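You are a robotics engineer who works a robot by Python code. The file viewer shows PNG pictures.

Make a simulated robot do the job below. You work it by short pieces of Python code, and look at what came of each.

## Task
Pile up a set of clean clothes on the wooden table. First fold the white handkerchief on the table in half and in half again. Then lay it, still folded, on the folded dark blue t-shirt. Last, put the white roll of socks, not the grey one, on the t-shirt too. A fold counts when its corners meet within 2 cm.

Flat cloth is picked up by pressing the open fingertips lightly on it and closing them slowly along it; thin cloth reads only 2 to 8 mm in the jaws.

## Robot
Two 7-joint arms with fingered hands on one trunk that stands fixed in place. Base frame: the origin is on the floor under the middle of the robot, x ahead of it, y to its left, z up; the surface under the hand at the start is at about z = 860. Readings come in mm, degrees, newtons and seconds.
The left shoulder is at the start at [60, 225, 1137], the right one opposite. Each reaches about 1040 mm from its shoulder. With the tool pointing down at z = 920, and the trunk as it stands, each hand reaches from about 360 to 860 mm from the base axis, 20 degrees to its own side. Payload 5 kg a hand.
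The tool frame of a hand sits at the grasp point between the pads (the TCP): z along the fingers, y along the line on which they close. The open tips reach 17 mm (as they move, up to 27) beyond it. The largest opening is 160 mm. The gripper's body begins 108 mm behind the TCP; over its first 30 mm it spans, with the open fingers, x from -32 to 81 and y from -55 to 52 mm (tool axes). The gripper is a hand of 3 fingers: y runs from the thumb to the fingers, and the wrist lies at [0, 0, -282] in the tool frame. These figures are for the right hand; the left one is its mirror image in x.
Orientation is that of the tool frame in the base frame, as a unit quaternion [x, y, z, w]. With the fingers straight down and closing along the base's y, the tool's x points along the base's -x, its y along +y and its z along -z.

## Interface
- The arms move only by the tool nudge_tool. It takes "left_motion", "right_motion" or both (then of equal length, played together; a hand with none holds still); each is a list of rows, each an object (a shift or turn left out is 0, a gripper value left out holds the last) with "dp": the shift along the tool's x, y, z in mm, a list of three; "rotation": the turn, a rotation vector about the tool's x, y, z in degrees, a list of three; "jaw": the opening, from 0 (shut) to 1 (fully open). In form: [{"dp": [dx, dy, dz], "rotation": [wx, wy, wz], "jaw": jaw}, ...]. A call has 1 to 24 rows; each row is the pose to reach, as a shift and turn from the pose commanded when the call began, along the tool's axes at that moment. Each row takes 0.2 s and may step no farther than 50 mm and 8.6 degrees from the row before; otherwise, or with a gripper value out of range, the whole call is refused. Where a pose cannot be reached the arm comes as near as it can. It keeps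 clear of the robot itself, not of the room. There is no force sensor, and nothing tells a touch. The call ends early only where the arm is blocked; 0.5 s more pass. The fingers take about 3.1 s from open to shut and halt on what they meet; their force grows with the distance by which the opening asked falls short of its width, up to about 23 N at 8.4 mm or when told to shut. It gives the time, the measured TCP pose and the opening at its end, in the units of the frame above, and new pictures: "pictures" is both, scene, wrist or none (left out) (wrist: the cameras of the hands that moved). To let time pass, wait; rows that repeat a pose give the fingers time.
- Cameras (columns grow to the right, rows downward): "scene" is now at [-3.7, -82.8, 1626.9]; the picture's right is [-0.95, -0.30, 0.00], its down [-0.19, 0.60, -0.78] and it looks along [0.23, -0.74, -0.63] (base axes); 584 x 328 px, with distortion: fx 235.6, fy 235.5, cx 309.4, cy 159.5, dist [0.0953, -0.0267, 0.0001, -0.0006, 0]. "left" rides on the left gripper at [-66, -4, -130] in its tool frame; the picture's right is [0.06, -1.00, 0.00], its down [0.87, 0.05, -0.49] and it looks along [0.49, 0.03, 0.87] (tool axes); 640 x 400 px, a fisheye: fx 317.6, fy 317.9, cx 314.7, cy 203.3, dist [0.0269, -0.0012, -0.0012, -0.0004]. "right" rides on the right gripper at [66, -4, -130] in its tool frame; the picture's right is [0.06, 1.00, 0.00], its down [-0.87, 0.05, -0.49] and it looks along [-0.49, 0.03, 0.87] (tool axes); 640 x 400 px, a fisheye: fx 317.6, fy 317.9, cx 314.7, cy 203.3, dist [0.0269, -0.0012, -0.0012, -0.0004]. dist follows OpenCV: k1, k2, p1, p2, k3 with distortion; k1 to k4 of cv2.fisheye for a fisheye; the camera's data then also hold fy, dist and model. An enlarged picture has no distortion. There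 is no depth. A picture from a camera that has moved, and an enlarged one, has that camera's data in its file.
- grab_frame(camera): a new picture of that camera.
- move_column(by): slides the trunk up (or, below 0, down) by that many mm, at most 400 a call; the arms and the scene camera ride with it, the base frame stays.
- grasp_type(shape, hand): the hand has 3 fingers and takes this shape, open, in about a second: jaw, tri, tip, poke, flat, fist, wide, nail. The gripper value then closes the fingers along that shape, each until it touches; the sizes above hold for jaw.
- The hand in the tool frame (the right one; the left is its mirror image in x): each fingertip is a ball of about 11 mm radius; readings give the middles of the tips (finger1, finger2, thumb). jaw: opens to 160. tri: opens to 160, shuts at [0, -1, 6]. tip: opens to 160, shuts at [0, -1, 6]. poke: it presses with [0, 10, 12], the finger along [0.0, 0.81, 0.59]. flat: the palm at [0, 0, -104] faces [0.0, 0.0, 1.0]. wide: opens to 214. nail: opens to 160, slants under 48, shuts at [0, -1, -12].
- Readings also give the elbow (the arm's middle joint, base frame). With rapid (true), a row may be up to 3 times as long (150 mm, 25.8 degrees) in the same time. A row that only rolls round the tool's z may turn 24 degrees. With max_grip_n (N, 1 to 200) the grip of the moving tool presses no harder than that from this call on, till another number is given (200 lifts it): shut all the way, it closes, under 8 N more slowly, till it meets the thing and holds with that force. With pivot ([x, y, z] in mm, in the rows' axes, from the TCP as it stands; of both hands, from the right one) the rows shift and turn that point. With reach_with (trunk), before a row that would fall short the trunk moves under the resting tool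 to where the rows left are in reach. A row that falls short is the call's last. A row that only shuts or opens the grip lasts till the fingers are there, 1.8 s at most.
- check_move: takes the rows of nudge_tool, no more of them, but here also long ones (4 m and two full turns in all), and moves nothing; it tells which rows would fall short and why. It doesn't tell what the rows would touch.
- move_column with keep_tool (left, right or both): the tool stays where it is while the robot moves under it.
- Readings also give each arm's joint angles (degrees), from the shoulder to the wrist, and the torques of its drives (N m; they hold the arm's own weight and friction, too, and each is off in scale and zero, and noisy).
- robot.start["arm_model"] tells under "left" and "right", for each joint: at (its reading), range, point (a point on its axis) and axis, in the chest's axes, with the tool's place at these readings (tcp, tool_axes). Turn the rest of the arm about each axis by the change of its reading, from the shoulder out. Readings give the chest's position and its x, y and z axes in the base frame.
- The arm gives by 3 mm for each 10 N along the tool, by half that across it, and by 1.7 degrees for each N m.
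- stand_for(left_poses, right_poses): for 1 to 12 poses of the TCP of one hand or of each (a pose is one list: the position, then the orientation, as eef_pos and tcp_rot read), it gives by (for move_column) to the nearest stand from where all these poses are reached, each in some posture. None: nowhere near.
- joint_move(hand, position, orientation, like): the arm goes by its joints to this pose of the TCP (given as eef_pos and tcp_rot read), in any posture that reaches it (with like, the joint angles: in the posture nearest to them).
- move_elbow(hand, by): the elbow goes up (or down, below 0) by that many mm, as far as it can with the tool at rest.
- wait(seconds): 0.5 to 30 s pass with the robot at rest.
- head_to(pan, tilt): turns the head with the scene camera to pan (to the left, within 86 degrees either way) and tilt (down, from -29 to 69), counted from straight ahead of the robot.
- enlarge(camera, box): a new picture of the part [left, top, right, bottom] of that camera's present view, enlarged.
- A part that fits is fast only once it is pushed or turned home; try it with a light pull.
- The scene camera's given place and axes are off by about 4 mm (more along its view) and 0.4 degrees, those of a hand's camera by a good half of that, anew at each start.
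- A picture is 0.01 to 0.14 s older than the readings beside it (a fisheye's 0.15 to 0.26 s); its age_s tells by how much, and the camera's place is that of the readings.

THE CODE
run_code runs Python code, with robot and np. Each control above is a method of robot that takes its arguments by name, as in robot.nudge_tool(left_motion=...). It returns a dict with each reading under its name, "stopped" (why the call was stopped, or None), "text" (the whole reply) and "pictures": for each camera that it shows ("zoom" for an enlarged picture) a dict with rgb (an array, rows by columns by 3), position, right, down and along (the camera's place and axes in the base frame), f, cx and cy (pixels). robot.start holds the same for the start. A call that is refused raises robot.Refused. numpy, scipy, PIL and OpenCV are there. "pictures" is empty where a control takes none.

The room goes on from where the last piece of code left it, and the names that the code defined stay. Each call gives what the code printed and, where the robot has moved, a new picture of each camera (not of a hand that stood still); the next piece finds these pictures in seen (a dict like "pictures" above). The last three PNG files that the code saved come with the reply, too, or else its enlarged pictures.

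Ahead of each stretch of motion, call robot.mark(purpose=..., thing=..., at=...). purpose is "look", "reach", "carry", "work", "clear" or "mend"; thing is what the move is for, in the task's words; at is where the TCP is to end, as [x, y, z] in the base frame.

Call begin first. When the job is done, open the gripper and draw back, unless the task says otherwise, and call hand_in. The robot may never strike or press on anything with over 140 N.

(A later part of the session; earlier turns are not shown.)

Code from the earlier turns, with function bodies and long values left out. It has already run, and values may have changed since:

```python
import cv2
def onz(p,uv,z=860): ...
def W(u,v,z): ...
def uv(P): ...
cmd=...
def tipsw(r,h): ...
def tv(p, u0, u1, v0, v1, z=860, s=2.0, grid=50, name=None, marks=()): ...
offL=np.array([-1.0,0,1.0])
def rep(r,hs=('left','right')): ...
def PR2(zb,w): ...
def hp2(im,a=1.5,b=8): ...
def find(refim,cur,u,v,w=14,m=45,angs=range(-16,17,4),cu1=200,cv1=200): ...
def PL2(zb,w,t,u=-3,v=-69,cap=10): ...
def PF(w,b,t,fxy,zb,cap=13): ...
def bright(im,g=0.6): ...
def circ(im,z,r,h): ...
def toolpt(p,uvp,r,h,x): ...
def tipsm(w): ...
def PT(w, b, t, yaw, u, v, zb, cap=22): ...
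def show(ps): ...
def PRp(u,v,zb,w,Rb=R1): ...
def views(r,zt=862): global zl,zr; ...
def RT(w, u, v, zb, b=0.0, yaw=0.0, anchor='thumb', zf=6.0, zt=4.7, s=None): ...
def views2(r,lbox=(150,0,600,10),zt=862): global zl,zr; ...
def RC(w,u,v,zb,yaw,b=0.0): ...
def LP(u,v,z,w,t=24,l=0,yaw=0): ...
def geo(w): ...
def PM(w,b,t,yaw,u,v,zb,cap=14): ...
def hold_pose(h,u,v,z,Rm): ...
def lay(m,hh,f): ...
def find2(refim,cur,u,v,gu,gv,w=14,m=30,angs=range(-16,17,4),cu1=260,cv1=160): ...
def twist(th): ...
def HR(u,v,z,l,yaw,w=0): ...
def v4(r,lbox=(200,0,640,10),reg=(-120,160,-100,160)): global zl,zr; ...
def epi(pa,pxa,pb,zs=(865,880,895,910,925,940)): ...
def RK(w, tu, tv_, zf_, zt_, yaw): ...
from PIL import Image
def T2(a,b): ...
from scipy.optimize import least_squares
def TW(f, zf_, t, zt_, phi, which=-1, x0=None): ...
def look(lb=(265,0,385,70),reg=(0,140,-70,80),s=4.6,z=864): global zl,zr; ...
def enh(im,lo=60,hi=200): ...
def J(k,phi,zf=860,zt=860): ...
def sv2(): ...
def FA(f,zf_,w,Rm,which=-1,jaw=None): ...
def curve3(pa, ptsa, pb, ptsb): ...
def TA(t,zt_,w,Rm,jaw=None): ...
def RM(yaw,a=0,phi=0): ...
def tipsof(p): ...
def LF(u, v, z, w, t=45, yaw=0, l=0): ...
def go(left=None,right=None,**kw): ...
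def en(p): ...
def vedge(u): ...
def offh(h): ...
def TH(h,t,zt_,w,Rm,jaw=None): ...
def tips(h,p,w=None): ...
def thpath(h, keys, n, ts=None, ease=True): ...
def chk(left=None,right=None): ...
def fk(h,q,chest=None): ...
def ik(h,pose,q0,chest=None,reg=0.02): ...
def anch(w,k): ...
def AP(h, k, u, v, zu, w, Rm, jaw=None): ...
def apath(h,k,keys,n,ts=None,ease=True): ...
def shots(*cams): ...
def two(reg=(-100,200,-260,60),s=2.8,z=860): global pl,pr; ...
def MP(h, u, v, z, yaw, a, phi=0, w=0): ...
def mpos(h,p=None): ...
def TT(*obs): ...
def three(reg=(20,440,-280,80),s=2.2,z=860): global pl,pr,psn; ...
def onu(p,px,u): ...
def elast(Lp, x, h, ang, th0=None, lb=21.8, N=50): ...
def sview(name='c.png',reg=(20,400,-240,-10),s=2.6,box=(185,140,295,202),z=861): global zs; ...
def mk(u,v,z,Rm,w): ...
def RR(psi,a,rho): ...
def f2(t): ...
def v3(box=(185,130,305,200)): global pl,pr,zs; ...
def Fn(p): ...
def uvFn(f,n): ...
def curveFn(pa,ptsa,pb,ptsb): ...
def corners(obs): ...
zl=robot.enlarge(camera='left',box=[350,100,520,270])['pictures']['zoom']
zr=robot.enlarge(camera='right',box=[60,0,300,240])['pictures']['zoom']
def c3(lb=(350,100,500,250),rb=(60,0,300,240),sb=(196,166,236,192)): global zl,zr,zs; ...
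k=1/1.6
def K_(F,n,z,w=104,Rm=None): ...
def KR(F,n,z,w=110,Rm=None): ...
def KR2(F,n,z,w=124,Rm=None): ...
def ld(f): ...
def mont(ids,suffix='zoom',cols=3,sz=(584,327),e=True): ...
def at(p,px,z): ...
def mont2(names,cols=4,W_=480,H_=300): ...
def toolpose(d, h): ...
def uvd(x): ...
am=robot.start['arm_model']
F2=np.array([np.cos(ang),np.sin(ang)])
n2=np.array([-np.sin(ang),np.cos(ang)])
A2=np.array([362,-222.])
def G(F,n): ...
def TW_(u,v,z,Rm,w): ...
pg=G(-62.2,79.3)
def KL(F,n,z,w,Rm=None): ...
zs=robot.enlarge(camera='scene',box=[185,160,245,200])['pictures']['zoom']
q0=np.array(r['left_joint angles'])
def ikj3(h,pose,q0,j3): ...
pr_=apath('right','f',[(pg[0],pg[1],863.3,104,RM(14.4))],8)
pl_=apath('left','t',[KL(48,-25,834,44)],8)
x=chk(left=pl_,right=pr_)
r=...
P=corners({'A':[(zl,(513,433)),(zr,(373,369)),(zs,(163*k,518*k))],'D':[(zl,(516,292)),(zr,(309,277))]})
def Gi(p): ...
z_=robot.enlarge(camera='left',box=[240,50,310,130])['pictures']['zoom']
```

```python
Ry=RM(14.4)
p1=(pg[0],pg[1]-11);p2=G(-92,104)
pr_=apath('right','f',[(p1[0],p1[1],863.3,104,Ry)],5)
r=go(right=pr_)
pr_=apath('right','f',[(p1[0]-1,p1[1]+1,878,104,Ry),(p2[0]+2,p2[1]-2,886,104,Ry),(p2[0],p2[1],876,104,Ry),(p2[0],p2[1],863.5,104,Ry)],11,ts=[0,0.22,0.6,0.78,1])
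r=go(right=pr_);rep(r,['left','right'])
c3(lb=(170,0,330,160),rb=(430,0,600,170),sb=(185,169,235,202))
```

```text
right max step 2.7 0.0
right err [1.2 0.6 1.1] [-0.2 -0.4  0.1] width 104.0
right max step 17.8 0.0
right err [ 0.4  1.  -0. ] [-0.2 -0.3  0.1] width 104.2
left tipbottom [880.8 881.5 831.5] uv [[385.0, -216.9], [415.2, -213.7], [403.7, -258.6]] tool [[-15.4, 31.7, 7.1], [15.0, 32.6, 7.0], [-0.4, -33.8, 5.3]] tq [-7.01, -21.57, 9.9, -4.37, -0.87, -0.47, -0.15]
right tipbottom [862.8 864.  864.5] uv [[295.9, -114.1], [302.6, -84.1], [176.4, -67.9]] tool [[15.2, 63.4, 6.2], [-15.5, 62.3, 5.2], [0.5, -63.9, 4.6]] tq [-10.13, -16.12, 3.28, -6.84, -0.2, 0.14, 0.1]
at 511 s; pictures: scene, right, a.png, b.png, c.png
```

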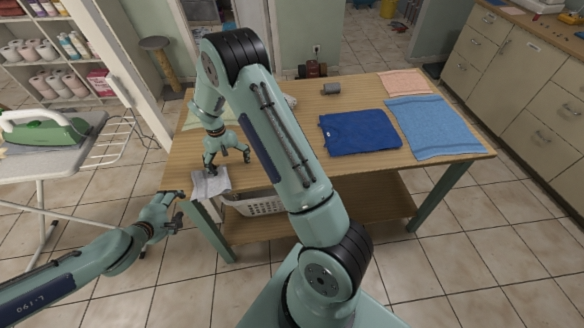

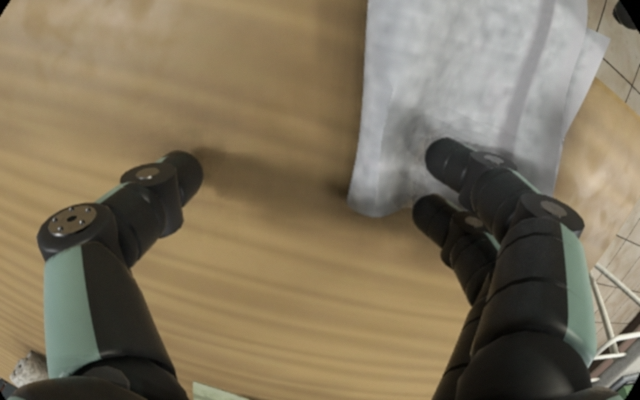

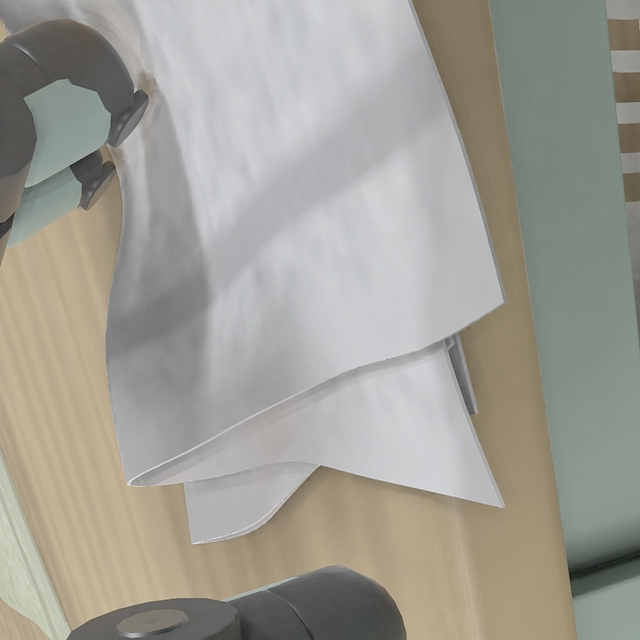

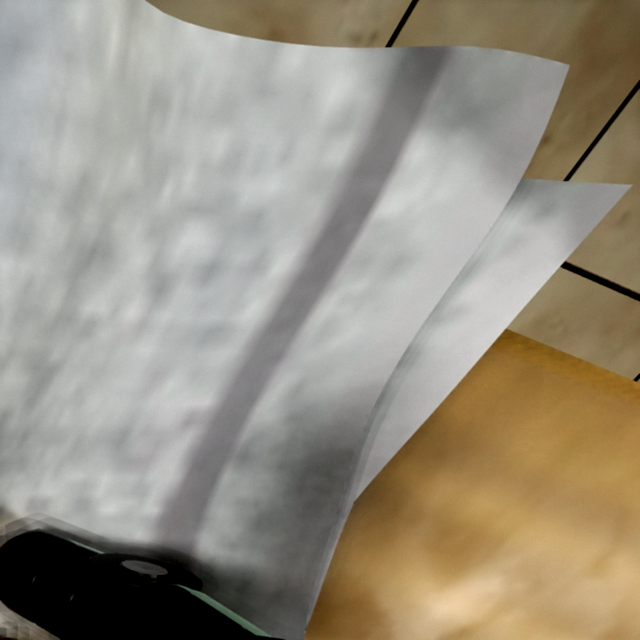

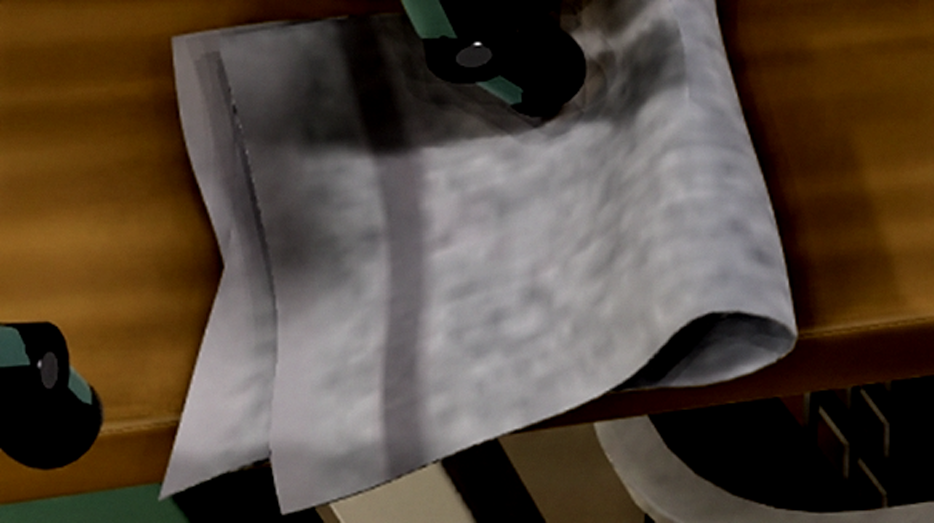

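```python
P=corners({'A':[(zl,(505,508)),(zr,(631,185)),(zs,(160*k,499*k))],'D':[(zl,(506,302)),(zr,(568,66)),(zs,(281*k,514*k))]})
for nm in P: print(nm,Gi(P[nm]))
for z in (858,860,862): print('C',z,Gi(np.ravel(uv(onz(zl,np.array([(478,413)],float),z)[0]))))
for px in [(480,503),(440,495),(400,486),(320,466)]: print('Ahem',Gi(np.ravel(uv(onz(zl,np.array([px],float),866)[0]))))
for px in [(600,222),(560,265),(500,335)]: print('Ahem r',Gi(np.ravel(uv(onz(zr,np.array([px],float),866)[0]))))
print('edge',[np.ravel(uv(onz(zr,np.array([px],float),860)[0])).tolist() for px in [(507,332),(636,380)]])
```

```text
A ([372.2, -222.8], 866.0, [1.3, 1.1, 0.3]) [-20.0, -207.0]
D ([343.7, -231.2], 866.6, [1.6, 1.5, 0.1]) [-49.6, -204.9]
{'AD': (29.7, 29.7)}
A [10.1  1.8]
D [-15.4 -13.5]
C 858 [-5.3 15.3]
C 860 [-4.8 12.3]
C 862 [-4.4  9.4]
Ahem [ 9. 10.]
Ahem [ 5.5 21.3]
Ahem [ 1.4 33.8]
Ahem [-8.5 63.4]
Ahem r [7.2 7.3]
Ahem r [ 4.5 14.8]
Ahem r [ 0.7 27.9]
edge [[376.9, -198.1], [415.3, -200.1]]
at 511 s; pictures: none, as the robot has not moved
```

```python
robot.mark(purpose='mend',thing='white handkerchief',at=list(map(float,AP('left','t',*KL(-3,11,870,44))[0])))
pl_=apath('left','t',[KL(10,3,835,44),KL(5,9.5,841,44),KL(5,9.5,852.5,44),KL(3.3,10,860,44),KL(0,10.5,866,44),KL(-3,11,870.5,44)],16,ts=[0,0.33,0.45,0.62,0.76,0.88,1],ease=False)
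x=chk(left=pl_)
if 'every row is in reach' in x['text']:
    r=go(left=pl_);rep(r,['left']);print(r['left_joint angles'])
    c3(lb=(220,60,420,260),rb=(430,0,640,170),sb=(185,165,235,198))
```

```text
left max step 11.9 0.0
every row is in reach
left fingertips at the last pose, as now bent (base frame): [[634.0, -238.0, 930.0], [658.0, -219.0, 930.0], [619.0, -194.0, 881.0]]
left err [1.5 0.5 2.6] [-0.3 -0.2 -0. ] width 44.0
left tipbottom [920.  920.7 870.7] uv [[344.6, -167.7], [374.8, -164.6], [363.3, -209.4]] tool [[-15.4, 31.7, 7.1], [15.0, 32.6, 7.0], [-0.4, -33.8, 5.3]] tq [-6.17, -22.83, 10.29, -6.1, -0.81, -0.49, -0.07]
[6.3, 69.9, 44.9, 107.2, -147.7, 37.6, 69.3]
at 515 s; pictures: scene, left, a.png, b.png, c.png
```

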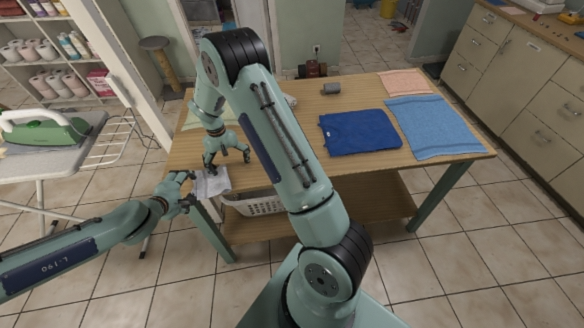

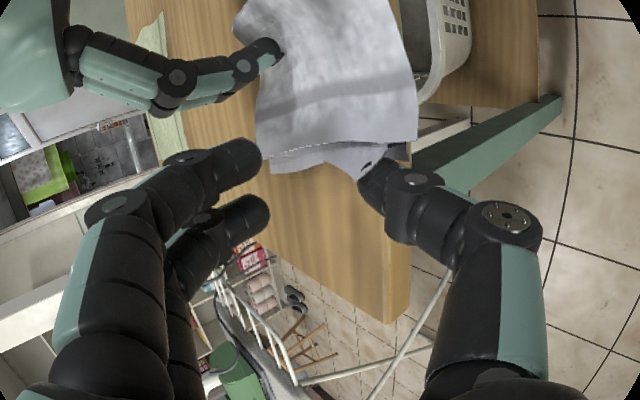

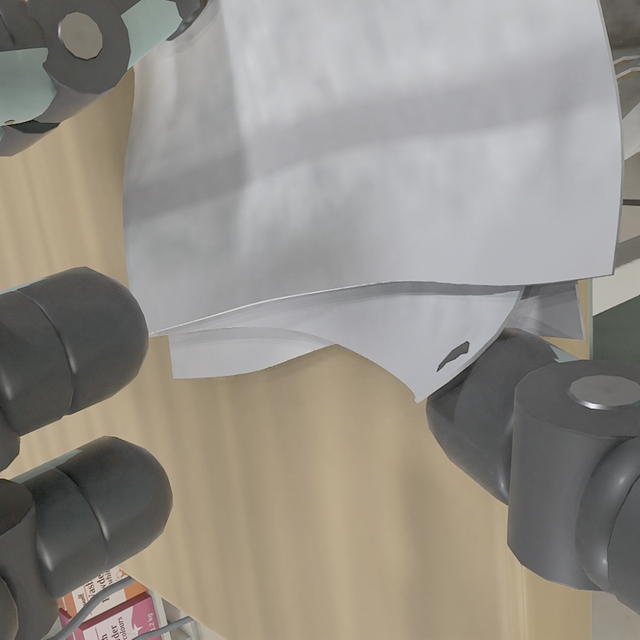

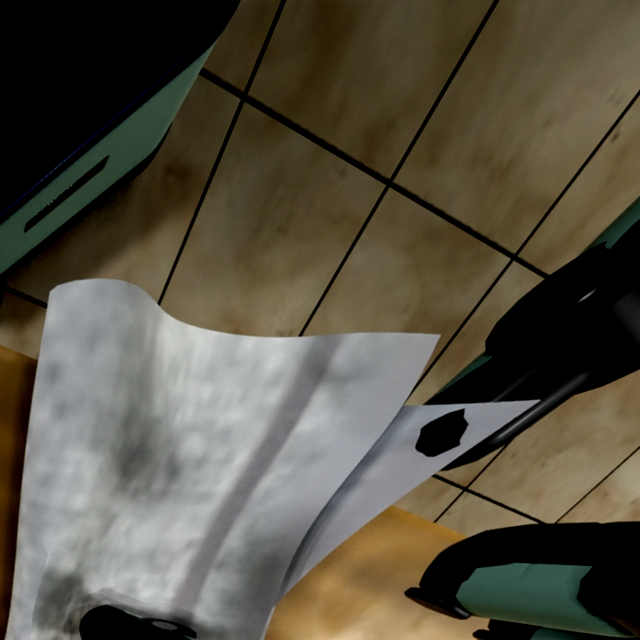

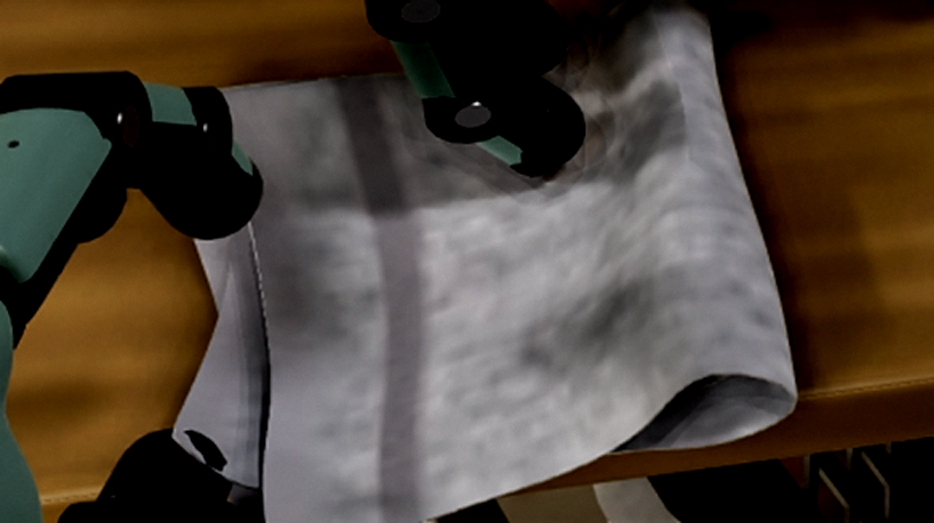

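```python
pl_=apath('left','t',[KL(-10,13,868.5,44),KL(-27,19,868,40)],8)
r=go(left=pl_);rep(r,['left'])
c3(lb=(220,60,420,260),rb=(430,0,640,170),sb=(185,165,235,198))
```

```text
left max step 3.8 0.0
left err [ 0.6 -0.4  1.7] [-0.2 -0.1  0.1] width 39.9
left tipbottom [914.4 914.5 868. ] uv [[322.7, -156.2], [353.2, -154.7], [340.6, -197.3]] tool [[-15.0, 30.6, 6.5], [15.6, 30.0, 5.6], [-0.6, -32.2, 3.6]] tq [-7.85, -22.42, 9.71, -5.6, -1.05, -0.5, -0.13]
at 517 s; pictures: scene, left, a.png, b.png, c.png
```

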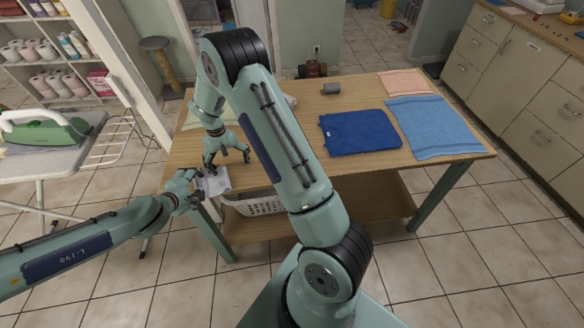

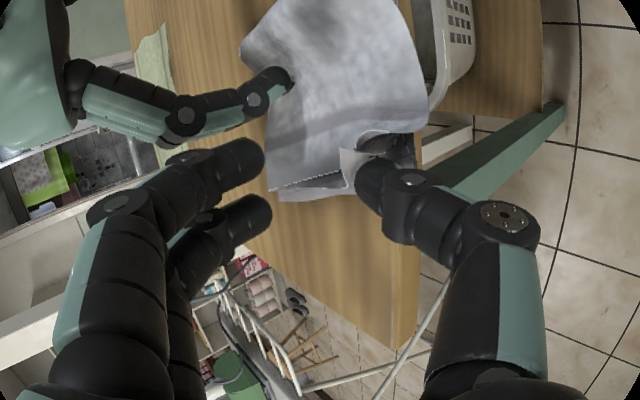

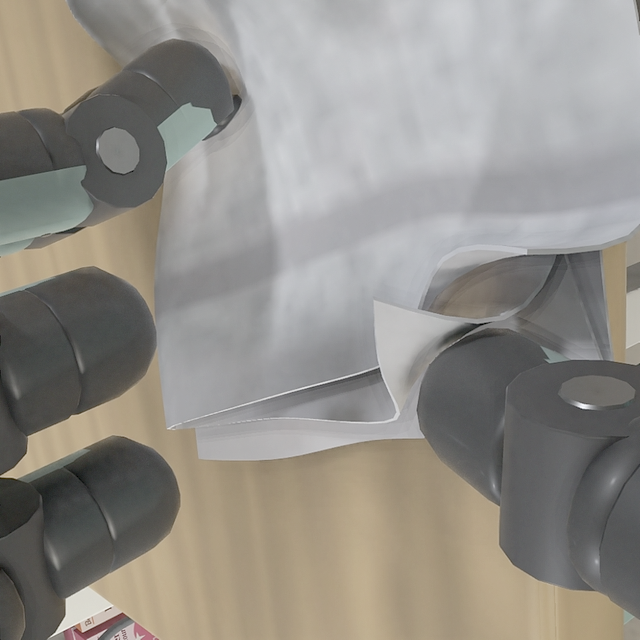

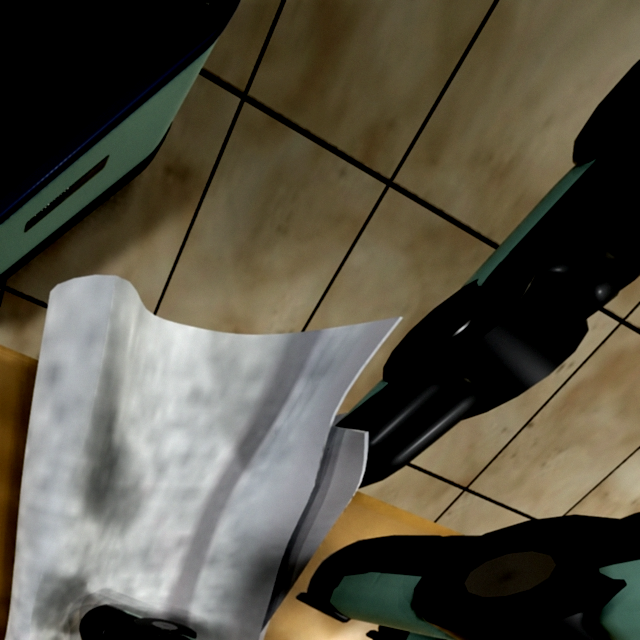

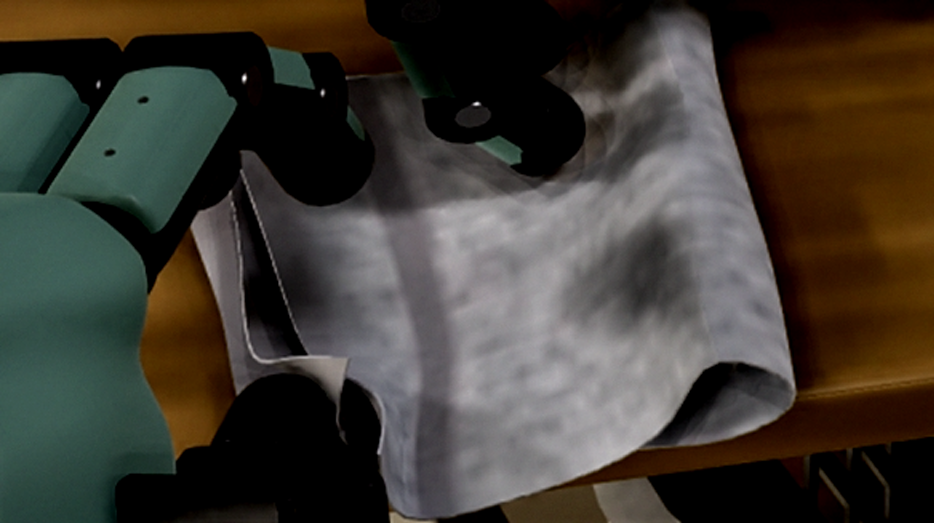

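```python
P=corners({'A':[(zl,(374,300)),(zr,(368,431)),(zs,(347*k,358*k))],'Ah':[(zl,(397,418)),(zs,(255*k,360*k))],'D':[(zl,(645,228)),(zr,(403,317))]})
for nm in P: print(nm,Gi(P[nm]))
t_=tipsw(r,'left');print(uv(t_),t_[:,2])
z_=robot.enlarge(camera='left',box=[320,100,440,220])['pictures']['zoom'];Image.fromarray(enh(z_['rgb'],30,190)).save('a.png')
```

```text
A ([320.6, -196.8], 900.8, [1.5, 0.2, 1.6]) [-59.1, -164.5]
Ah ([346.9, -184.8], 887.2, [1.9, 1.9]) [-30.3, -162.6]
D ([314.4, -225.4], 886.4, [4.8, 4.8]) [-75.0, -189.1]
{'AAh': (28.9, 31.9), 'AD': (29.3, 32.6), 'AhD': (52.0, 52.0)}
A [-46.4  14.1]
Ah [-23.9  32.3]
D [-45.3 -15.1]
[[ 322.7 -156.2]
 [ 353.2 -154.7]
 [ 340.6 -197.3]] [925.35117959 925.45944237 878.95771532]
at 517 s; pictures: a.png
```

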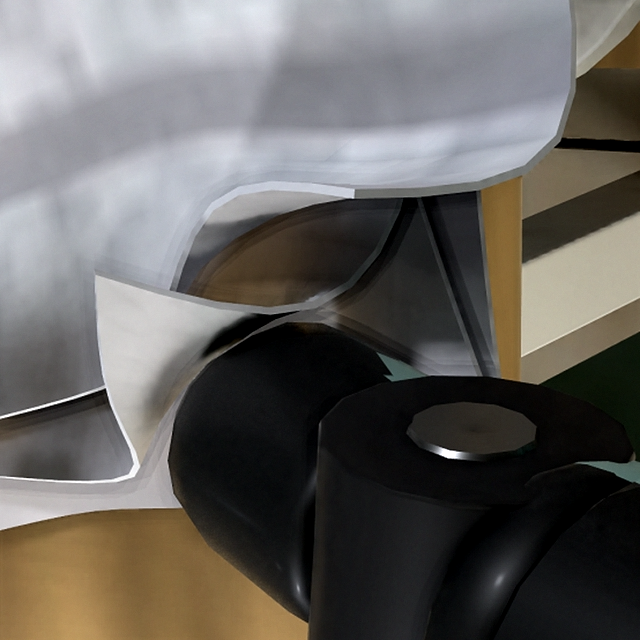

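```python
RL2=RR(-92,50,68)
pl_=apath('left','t',[KL(-27,16,869,44,RL2)],10)
for q_ in pl_[2::3]+pl_[-1:]:
    t_=tips('left',q_);print([np.r_[Gi(x),x[2]].round().tolist() for x in t_])
x=chk(left=pl_)
if 'every row is in reach' in x['text']:
    r=go(left=pl_);rep(r,['left']);print(r['left_joint angles'])
    c3(lb=(200,80,440,320),rb=(430,0,640,170),sb=(185,165,235,198))
```

```text
left max step 4.7 8.2
[[-45.0, 57.0, 916.0], [-70.0, 42.0, 909.0], [-27.0, 18.0, 868.0]]
[[-69.0, 43.0, 911.0], [-86.0, 24.0, 896.0], [-27.0, 17.0, 869.0]]
[[-85.0, 28.0, 900.0], [-92.0, 8.0, 880.0], [-27.0, 16.0, 869.0]]
[[-87.0, 25.0, 897.0], [-93.0, 4.0, 876.0], [-27.0, 16.0, 869.0]]
every row is in reach
left fingertips at the last pose, as now bent (base frame): [[567.0, -265.0, 887.0], [588.0, -271.0, 908.0], [610.0, -217.0, 881.0]]
left err [0.  0.  1.5] [ 0.1 -0.5  0. ] width 44.6
left tipbottom [875.8 896.8 869.2] uv [[274.3, -193.1], [285.0, -174.2], [342.0, -199.2]] tool [[-14.9, 32.5, 6.9], [15.3, 32.3, 7.7], [0.3, -34.0, 4.9]] tq [-5.8, -24.05, 6.77, -8.01, -0.7, 0.34, -0.09]
[-12.6, 64.5, 26.1, 110.2, -163.6, 38.3, 36.7]
at 519 s; pictures: scene, left, a.png, b.png, c.png
```

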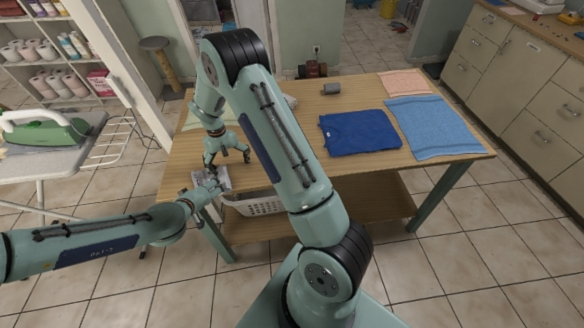

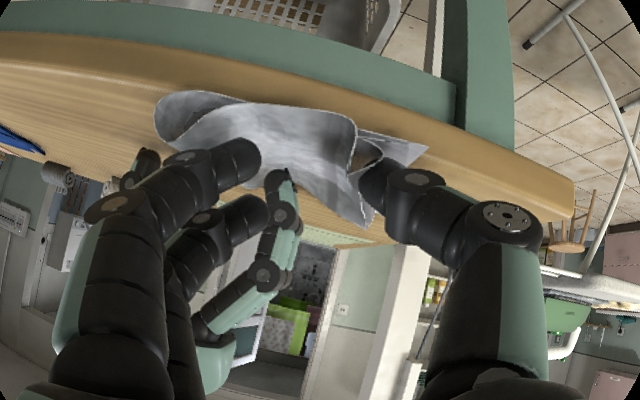

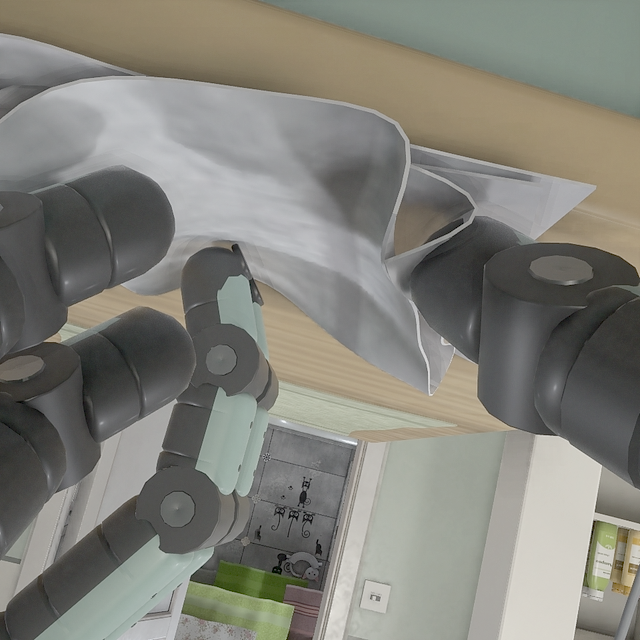

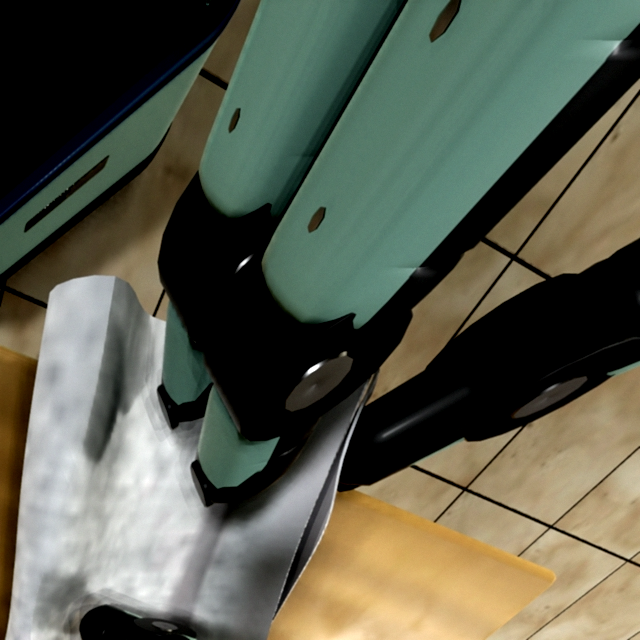

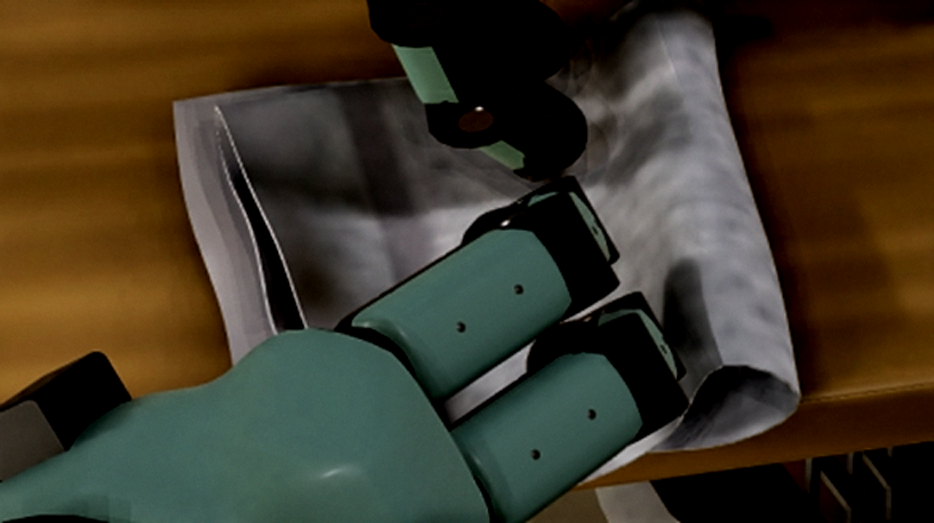

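```python
RL2b=RR(-96,48,68)
pl_=apath('left','t',[KL(-29,15,869,0,RL2b)],9,ease=False)
pl_=pl_+[pl_[-1]]*2
x=chk(left=pl_)
if 'every row is in reach' in x['text']:
    r=go(left=pl_);rep(r,['left']);print(r['left_joint angles'],r['left_grip_width'])
    c3(lb=(200,80,440,320),rb=(430,0,640,170),sb=(185,165,235,198))
```

```text
left max step 3.6 0.5
every row is in reach
left fingertips at the last pose, as now bent (base frame): [[576.0, -250.0, 878.0], [597.0, -257.0, 898.0], [625.0, -201.0, 871.0]]
left err [-0.3  1.2  3.5] [-0.2 -0.   0.1] width 0.0
left tipbottom [861.9 882.8 868.1] uv [[316.5, -204.0], [328.4, -185.9], [340.5, -199.1]] tool [[-15.5, 9.0, 7.3], [14.5, 6.4, 5.8], [-0.5, -11.2, 4.9]] tq [-6.61, -21.6, 6.53, -7.28, -0.64, -0.01, -0.31]
[-6.1, 65.1, 30.2, 108.2, -156.2, 31.4, 25.0] 0.0
at 522 s; pictures: scene, left, a.png, b.png, c.png
```

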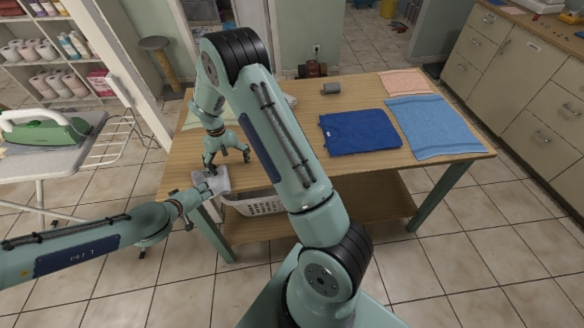

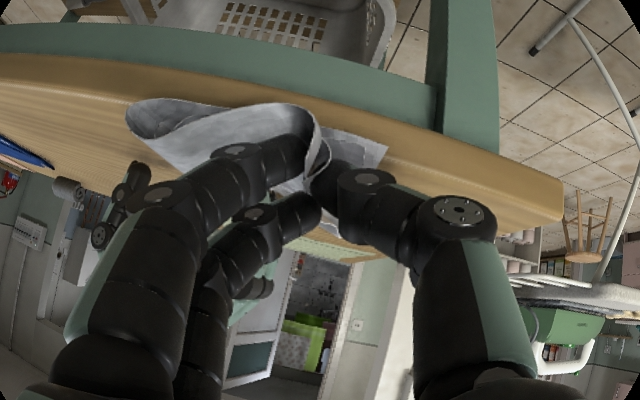

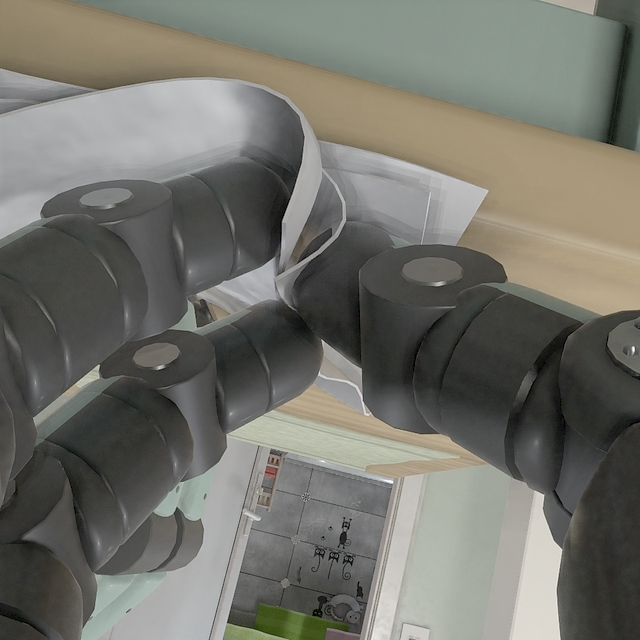

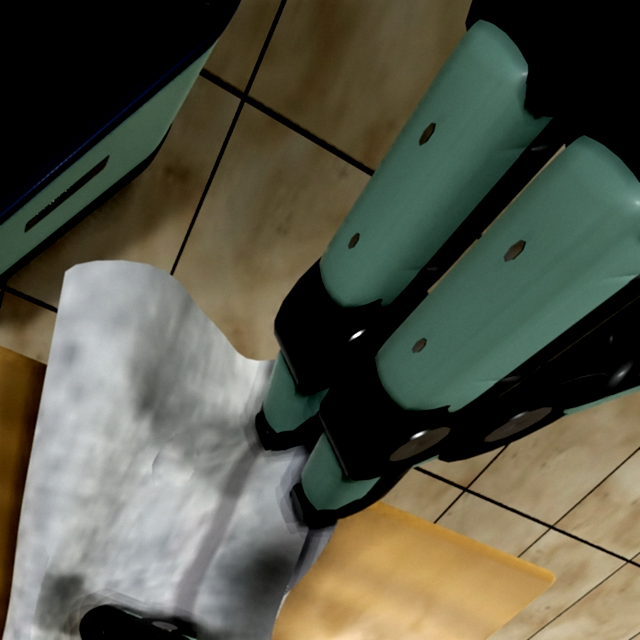

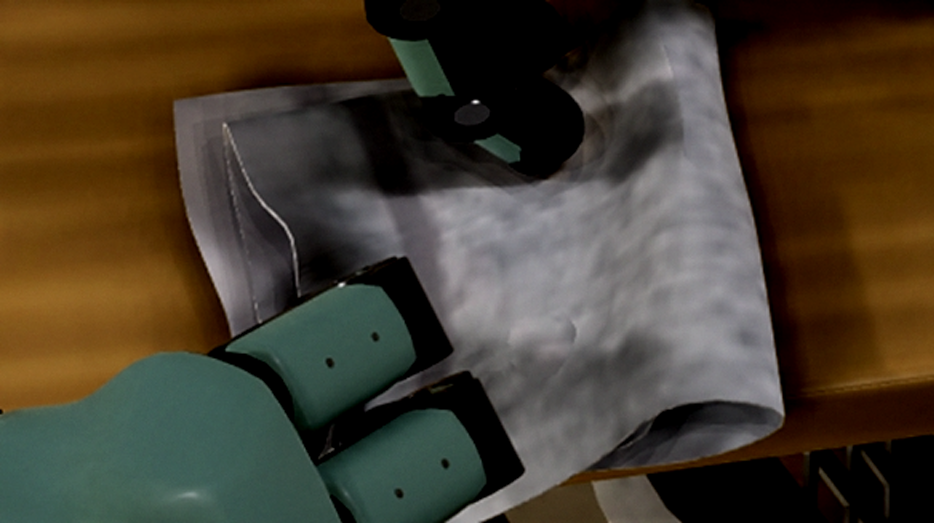

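```python
robot.mark(purpose='mend',thing='white handkerchief',at=list(map(float,W(*G(-135,16),972))))
p3=G(-60,190)
pr_=apath('right','f',[(p2[0]+1,p2[1]+3,882,104,Ry),(p3[0],p3[1],935,104,Ry)],8,ts=[0,0.3,1])
r=go(right=pr_)
def KM(F,n,z,Rm,w=0):
    g_=G(F,n);return (g_[0],g_[1],z-11,w,Rm)
c=cmd['left'];m0=c[0]+offL+c[1].apply(anch(0,'m'));print(Gi(np.ravel(uv(m0))),m0[2])
pl_=apath('left','m',[KM(-48,20,915,RR(-97,50,70)),KM(-80,21,955,RR(-96,52,78)),KM(-135,21,975,RR(-92,54,90))],14)
x=chk(left=pl_)
if 'every row is in reach' in x['text']:
    r=go(left=pl_);rep(r,['left']);print(r['left_joint angles'],r['left_grip_width'])
    c3(lb=(160,0,480,320),rb=(160,0,640,250),sb=(180,135,270,205))
```

```text
right max step 24.5 0.0
right err [-0.4  0.1  1.3] [-0.4 -0.2  0.1] width 104.2
[-38.   14.8] 881.4623597402959
left max step 13.5 2.2
every row is in reach
left fingertips at the last pose, as now bent (base frame): [[548.0, -312.0, 961.0], [561.0, -323.0, 986.0], [566.0, -306.0, 974.0]]
left err [0.7 0.8 1.9] [-0.4 -0.1 -0. ] width 0.0
left tipbottom [950.5 976.  962.9] uv [[232.7, -174.5], [232.5, -156.5], [246.3, -165.6]] tool [[-15.7, 5.8, 5.7], [15.5, 5.4, 5.5], [-0.7, -8.1, 5.3]] tq [-5.71, -23.39, 7.01, -9.0, -1.01, 0.37, -0.15]
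[-23.7, 58.7, 26.4, 109.7, -155.4, 39.5, 17.0] 0.0
at 528 s; pictures: scene, right, left, a.png, b.png, c.png
```

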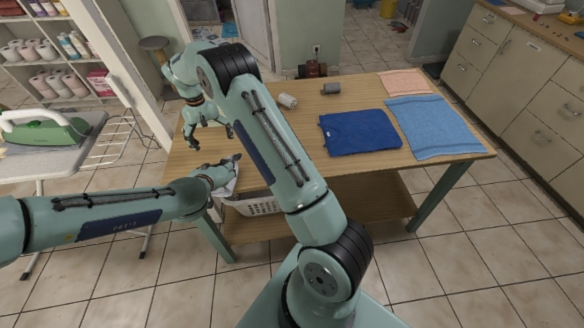

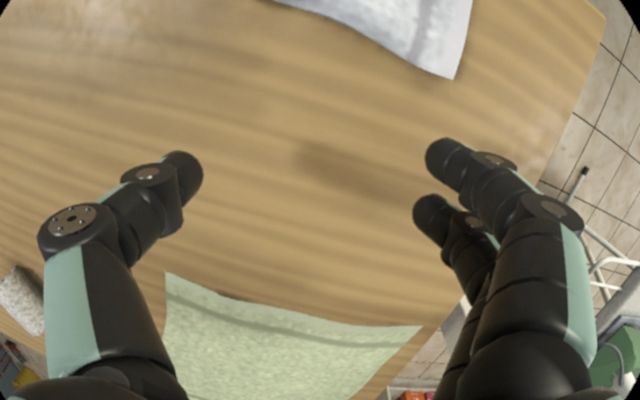

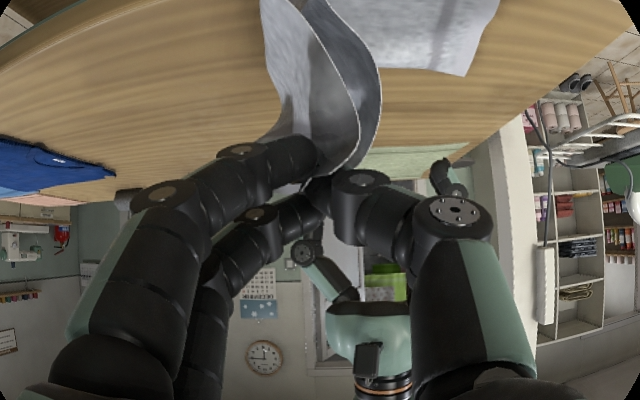

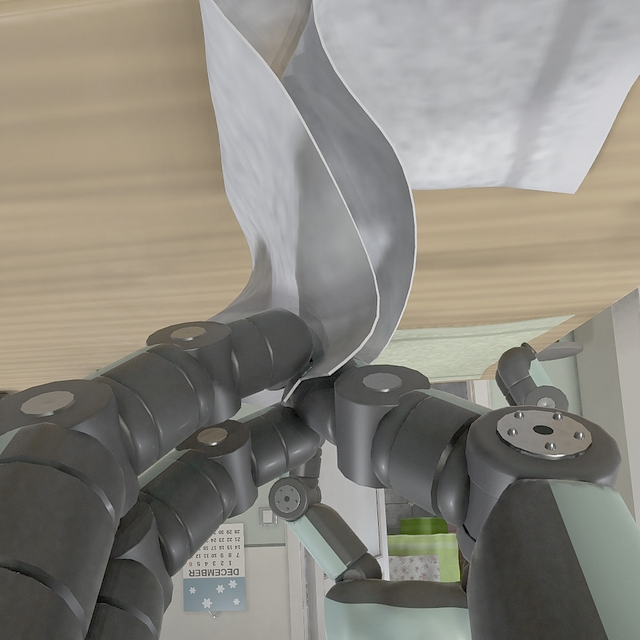

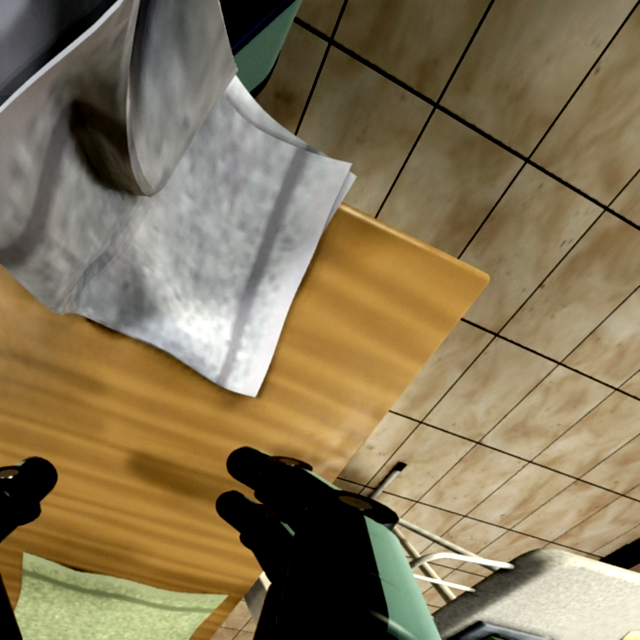

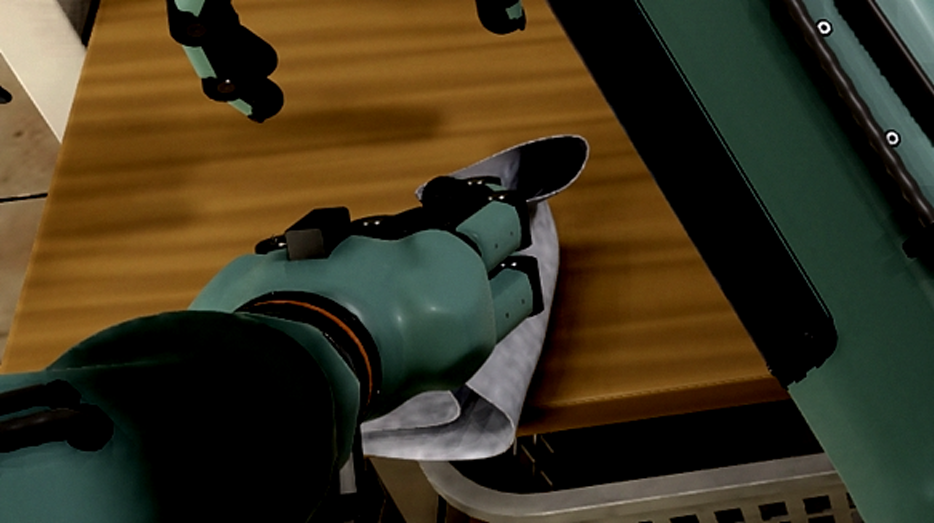

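```python
def gat(p,px,z): return Gi(np.ravel(uv(onz(p,np.array([px],float),z)[0])))
z_=robot.enlarge(camera='right',box=[400,0,480,60])['pictures']['zoom']
print('B',gat(zr,(351,164),864),'C',gat(zr,(357,177),861),'Eb',gat(zr,(257,397),866))
Image.fromarray(enh(zr['rgb'][120:240,280:400])).resize((720,720),Image.BICUBIC).save('a.png')
pl_=apath('left','m',[KM(-190,21,955,RR(-88,54,112)),KM(-238,21,915,RR(-84,52,135)),KM(-260,21,890,RR(-82,50,150))],14)
x=chk(left=pl_)
print(tips('left',pl_[-1]))
```

```text
B [-9.2 11.2] C [-1.3 14.3] Eb [-26.1 140.1]
left max step 15.3 4.9
every row is in reach
left fingertips at the last pose, as now bent (base frame): [[492.0, -406.0, 879.0], [484.0, -432.0, 891.0], [498.0, -418.0, 894.0]]
[[  98.2 -133.8  878. ]
 [ 122.6 -147.   866.5]
 [ 120.2 -133.5  885.9]]
at 528 s; pictures: scene, a.png
```

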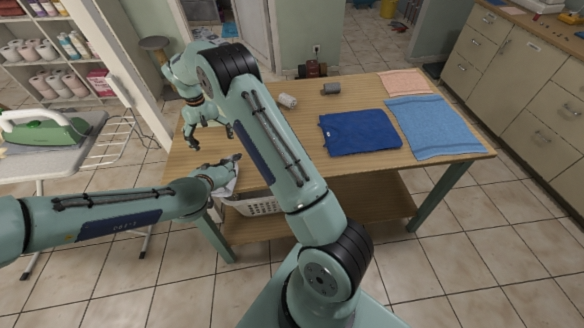

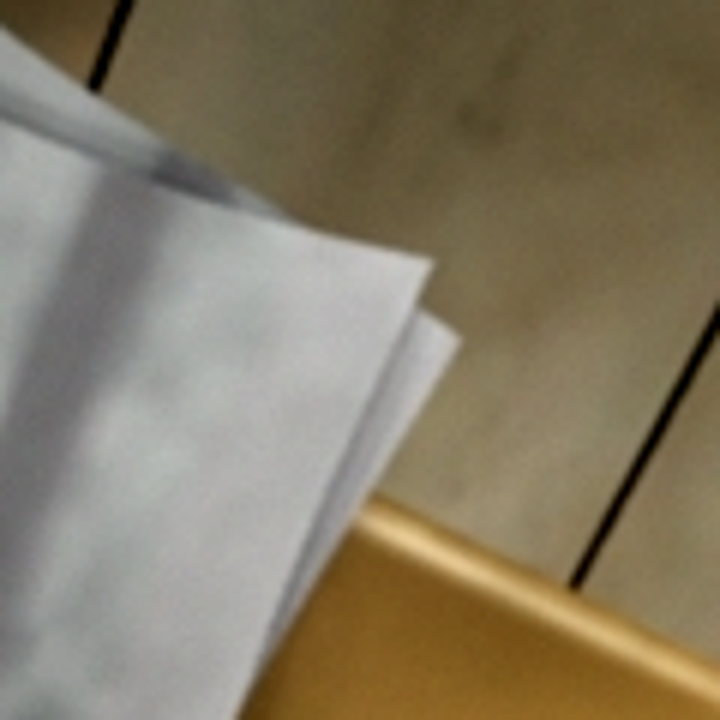

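```python
def lowest(h,ps):
    p,Rm,j=ps;s_=geo(j*160)[0]/2
    pts=[[x,s_+y,z] for x in(-28,28) for y,z in ((12,8),(27,-10),(47,-50),(47,-70))]+[[x,-s_-y,z] for x in(-13,13) for y,z in ((12,8),(27,-10),(47,-50),(47,-70))]+[[x,y,-125] for x in (-35,35) for y in(-57,57)]+[[(-81 if h=='left' else 81),y,z] for y in(-20,12) for z in(-115,-145)]
    X=p+offh(h)+Rm.apply(np.array(pts,float));i=X[:,2].argmin();return pts[i],np.ravel(uv(X[i])).round(),round(X[i,2],1)
pl_=apath('left','m',[KM(-190,21,957,RR(-88,54,112)),KM(-236,21,920,RR(-84,50,135)),KM(-257,21,898,RR(-82,46,150))],14)
print(lowest('left',pl_[-1]))
robot.mark(purpose='mend',thing='white handkerchief',at=list(map(float,pl_[-1][0])))
x=chk(left=pl_)
if 'every row is in reach' in x['text']:
    r=go(left=pl_);rep(r,['left']);print(r['left_joint angles'],r['left_grip_width'])
    c3(lb=(120,0,520,400),rb=(0,0,640,250),sb=(180,135,290,215))
```

```text
left max step 14.4 4.9
([-28, np.float64(21.0), 8], array([ 129., -158.]), np.float64(871.3))
every row is in reach
left fingertips at the last pose, as now bent (base frame): [[493.0, -403.0, 887.0], [486.0, -429.0, 898.0], [500.0, -415.0, 902.0]]
left err [1.  1.1 2.3] [ 0.1 -0.1  0.3] width 0.0
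left tipbottom [877.1 891.8 892.1] uv [[130.1, -145.5], [107.7, -129.2], [125.3, -133.0]] tool [[-15.7, 5.8, 5.7], [15.3, 1.0, 4.8], [-0.6, -7.4, 3.7]] tq [-2.94, -27.97, 0.92, -11.82, -0.63, 0.22, -0.21]
[-58.7, 70.0, 1.2, 92.0, -121.5, 30.5, -34.3] 0.0
at 532 s; pictures: scene, left, a.png, b.png, c.png
```

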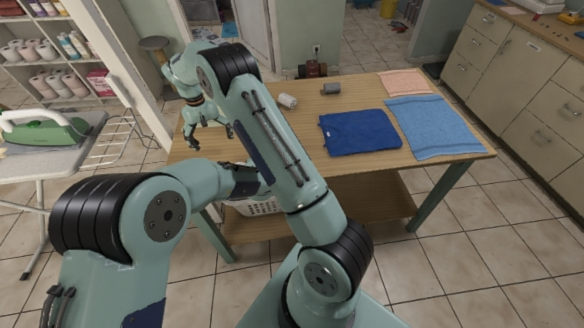

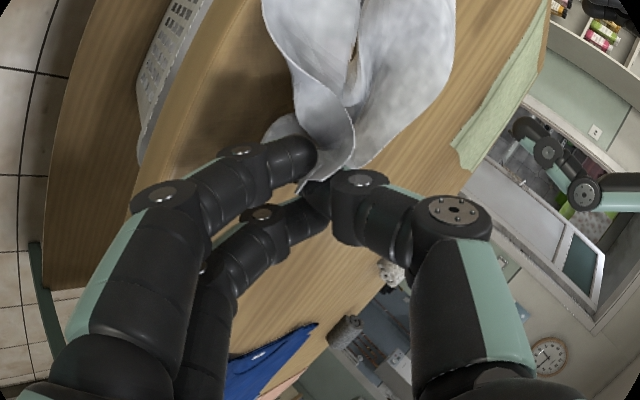

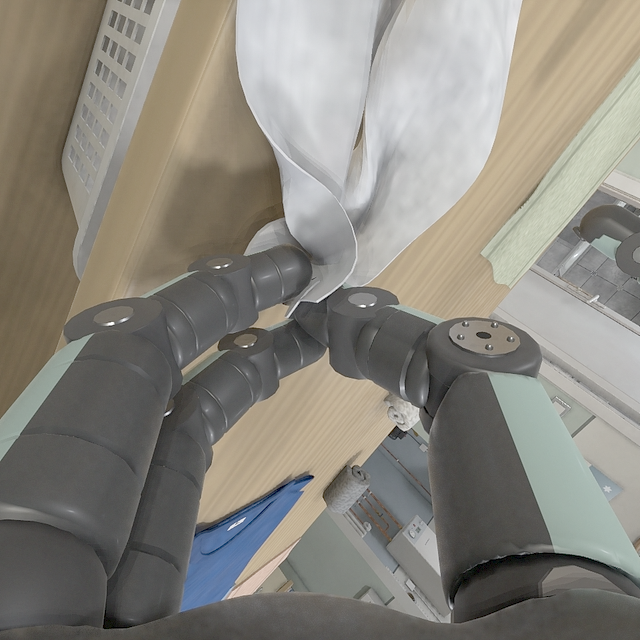

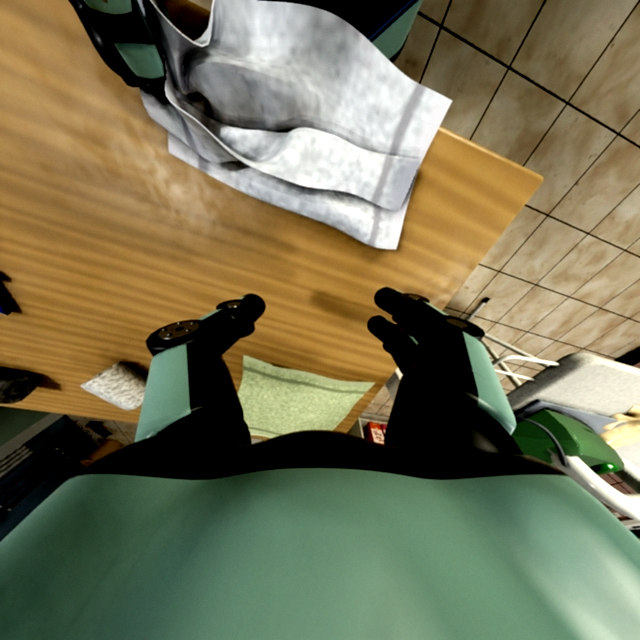

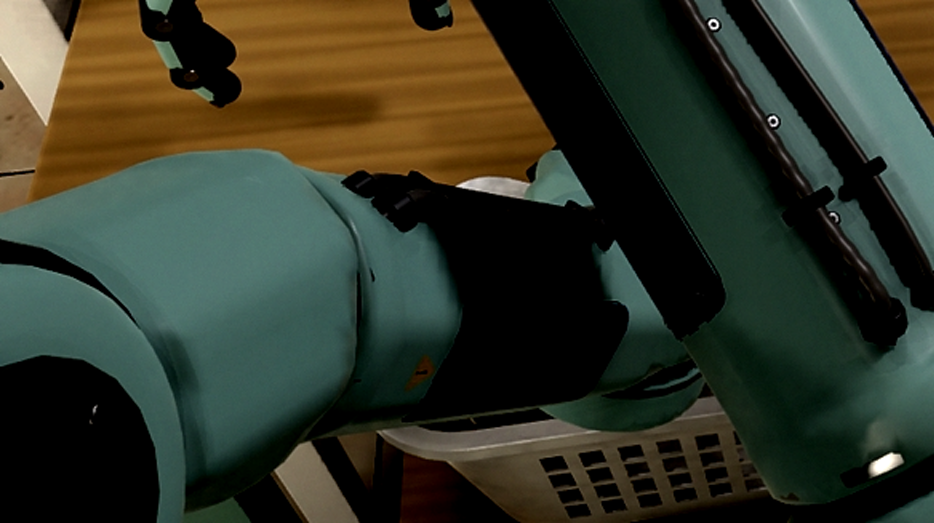

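```python
zr=robot.enlarge(camera='right',box=[90,0,520,130])['pictures']['zoom'];Image.fromarray(cv2.resize(zr['rgb'],None,fx=1.5,fy=1.5,interpolation=cv2.INTER_CUBIC)).save('b.png')
pr0=robot.grab_frame(camera='right')['pictures']['right'];pl0=robot.grab_frame(camera='left')['pictures']['left']
a1=tv(zr,40,440,-260,30,z=863,s=2.2)
Image.fromarray(a1).save('a.png')
zl=robot.enlarge(camera='left',box=[230,0,490,200])['pictures']['zoom'];Image.fromarray(cv2.resize(zl['rgb'],None,fx=1.4,fy=1.4,interpolation=cv2.INTER_CUBIC)).save('c.png')
```

```text
at 532 s; pictures: b.png, a.png, c.png
```

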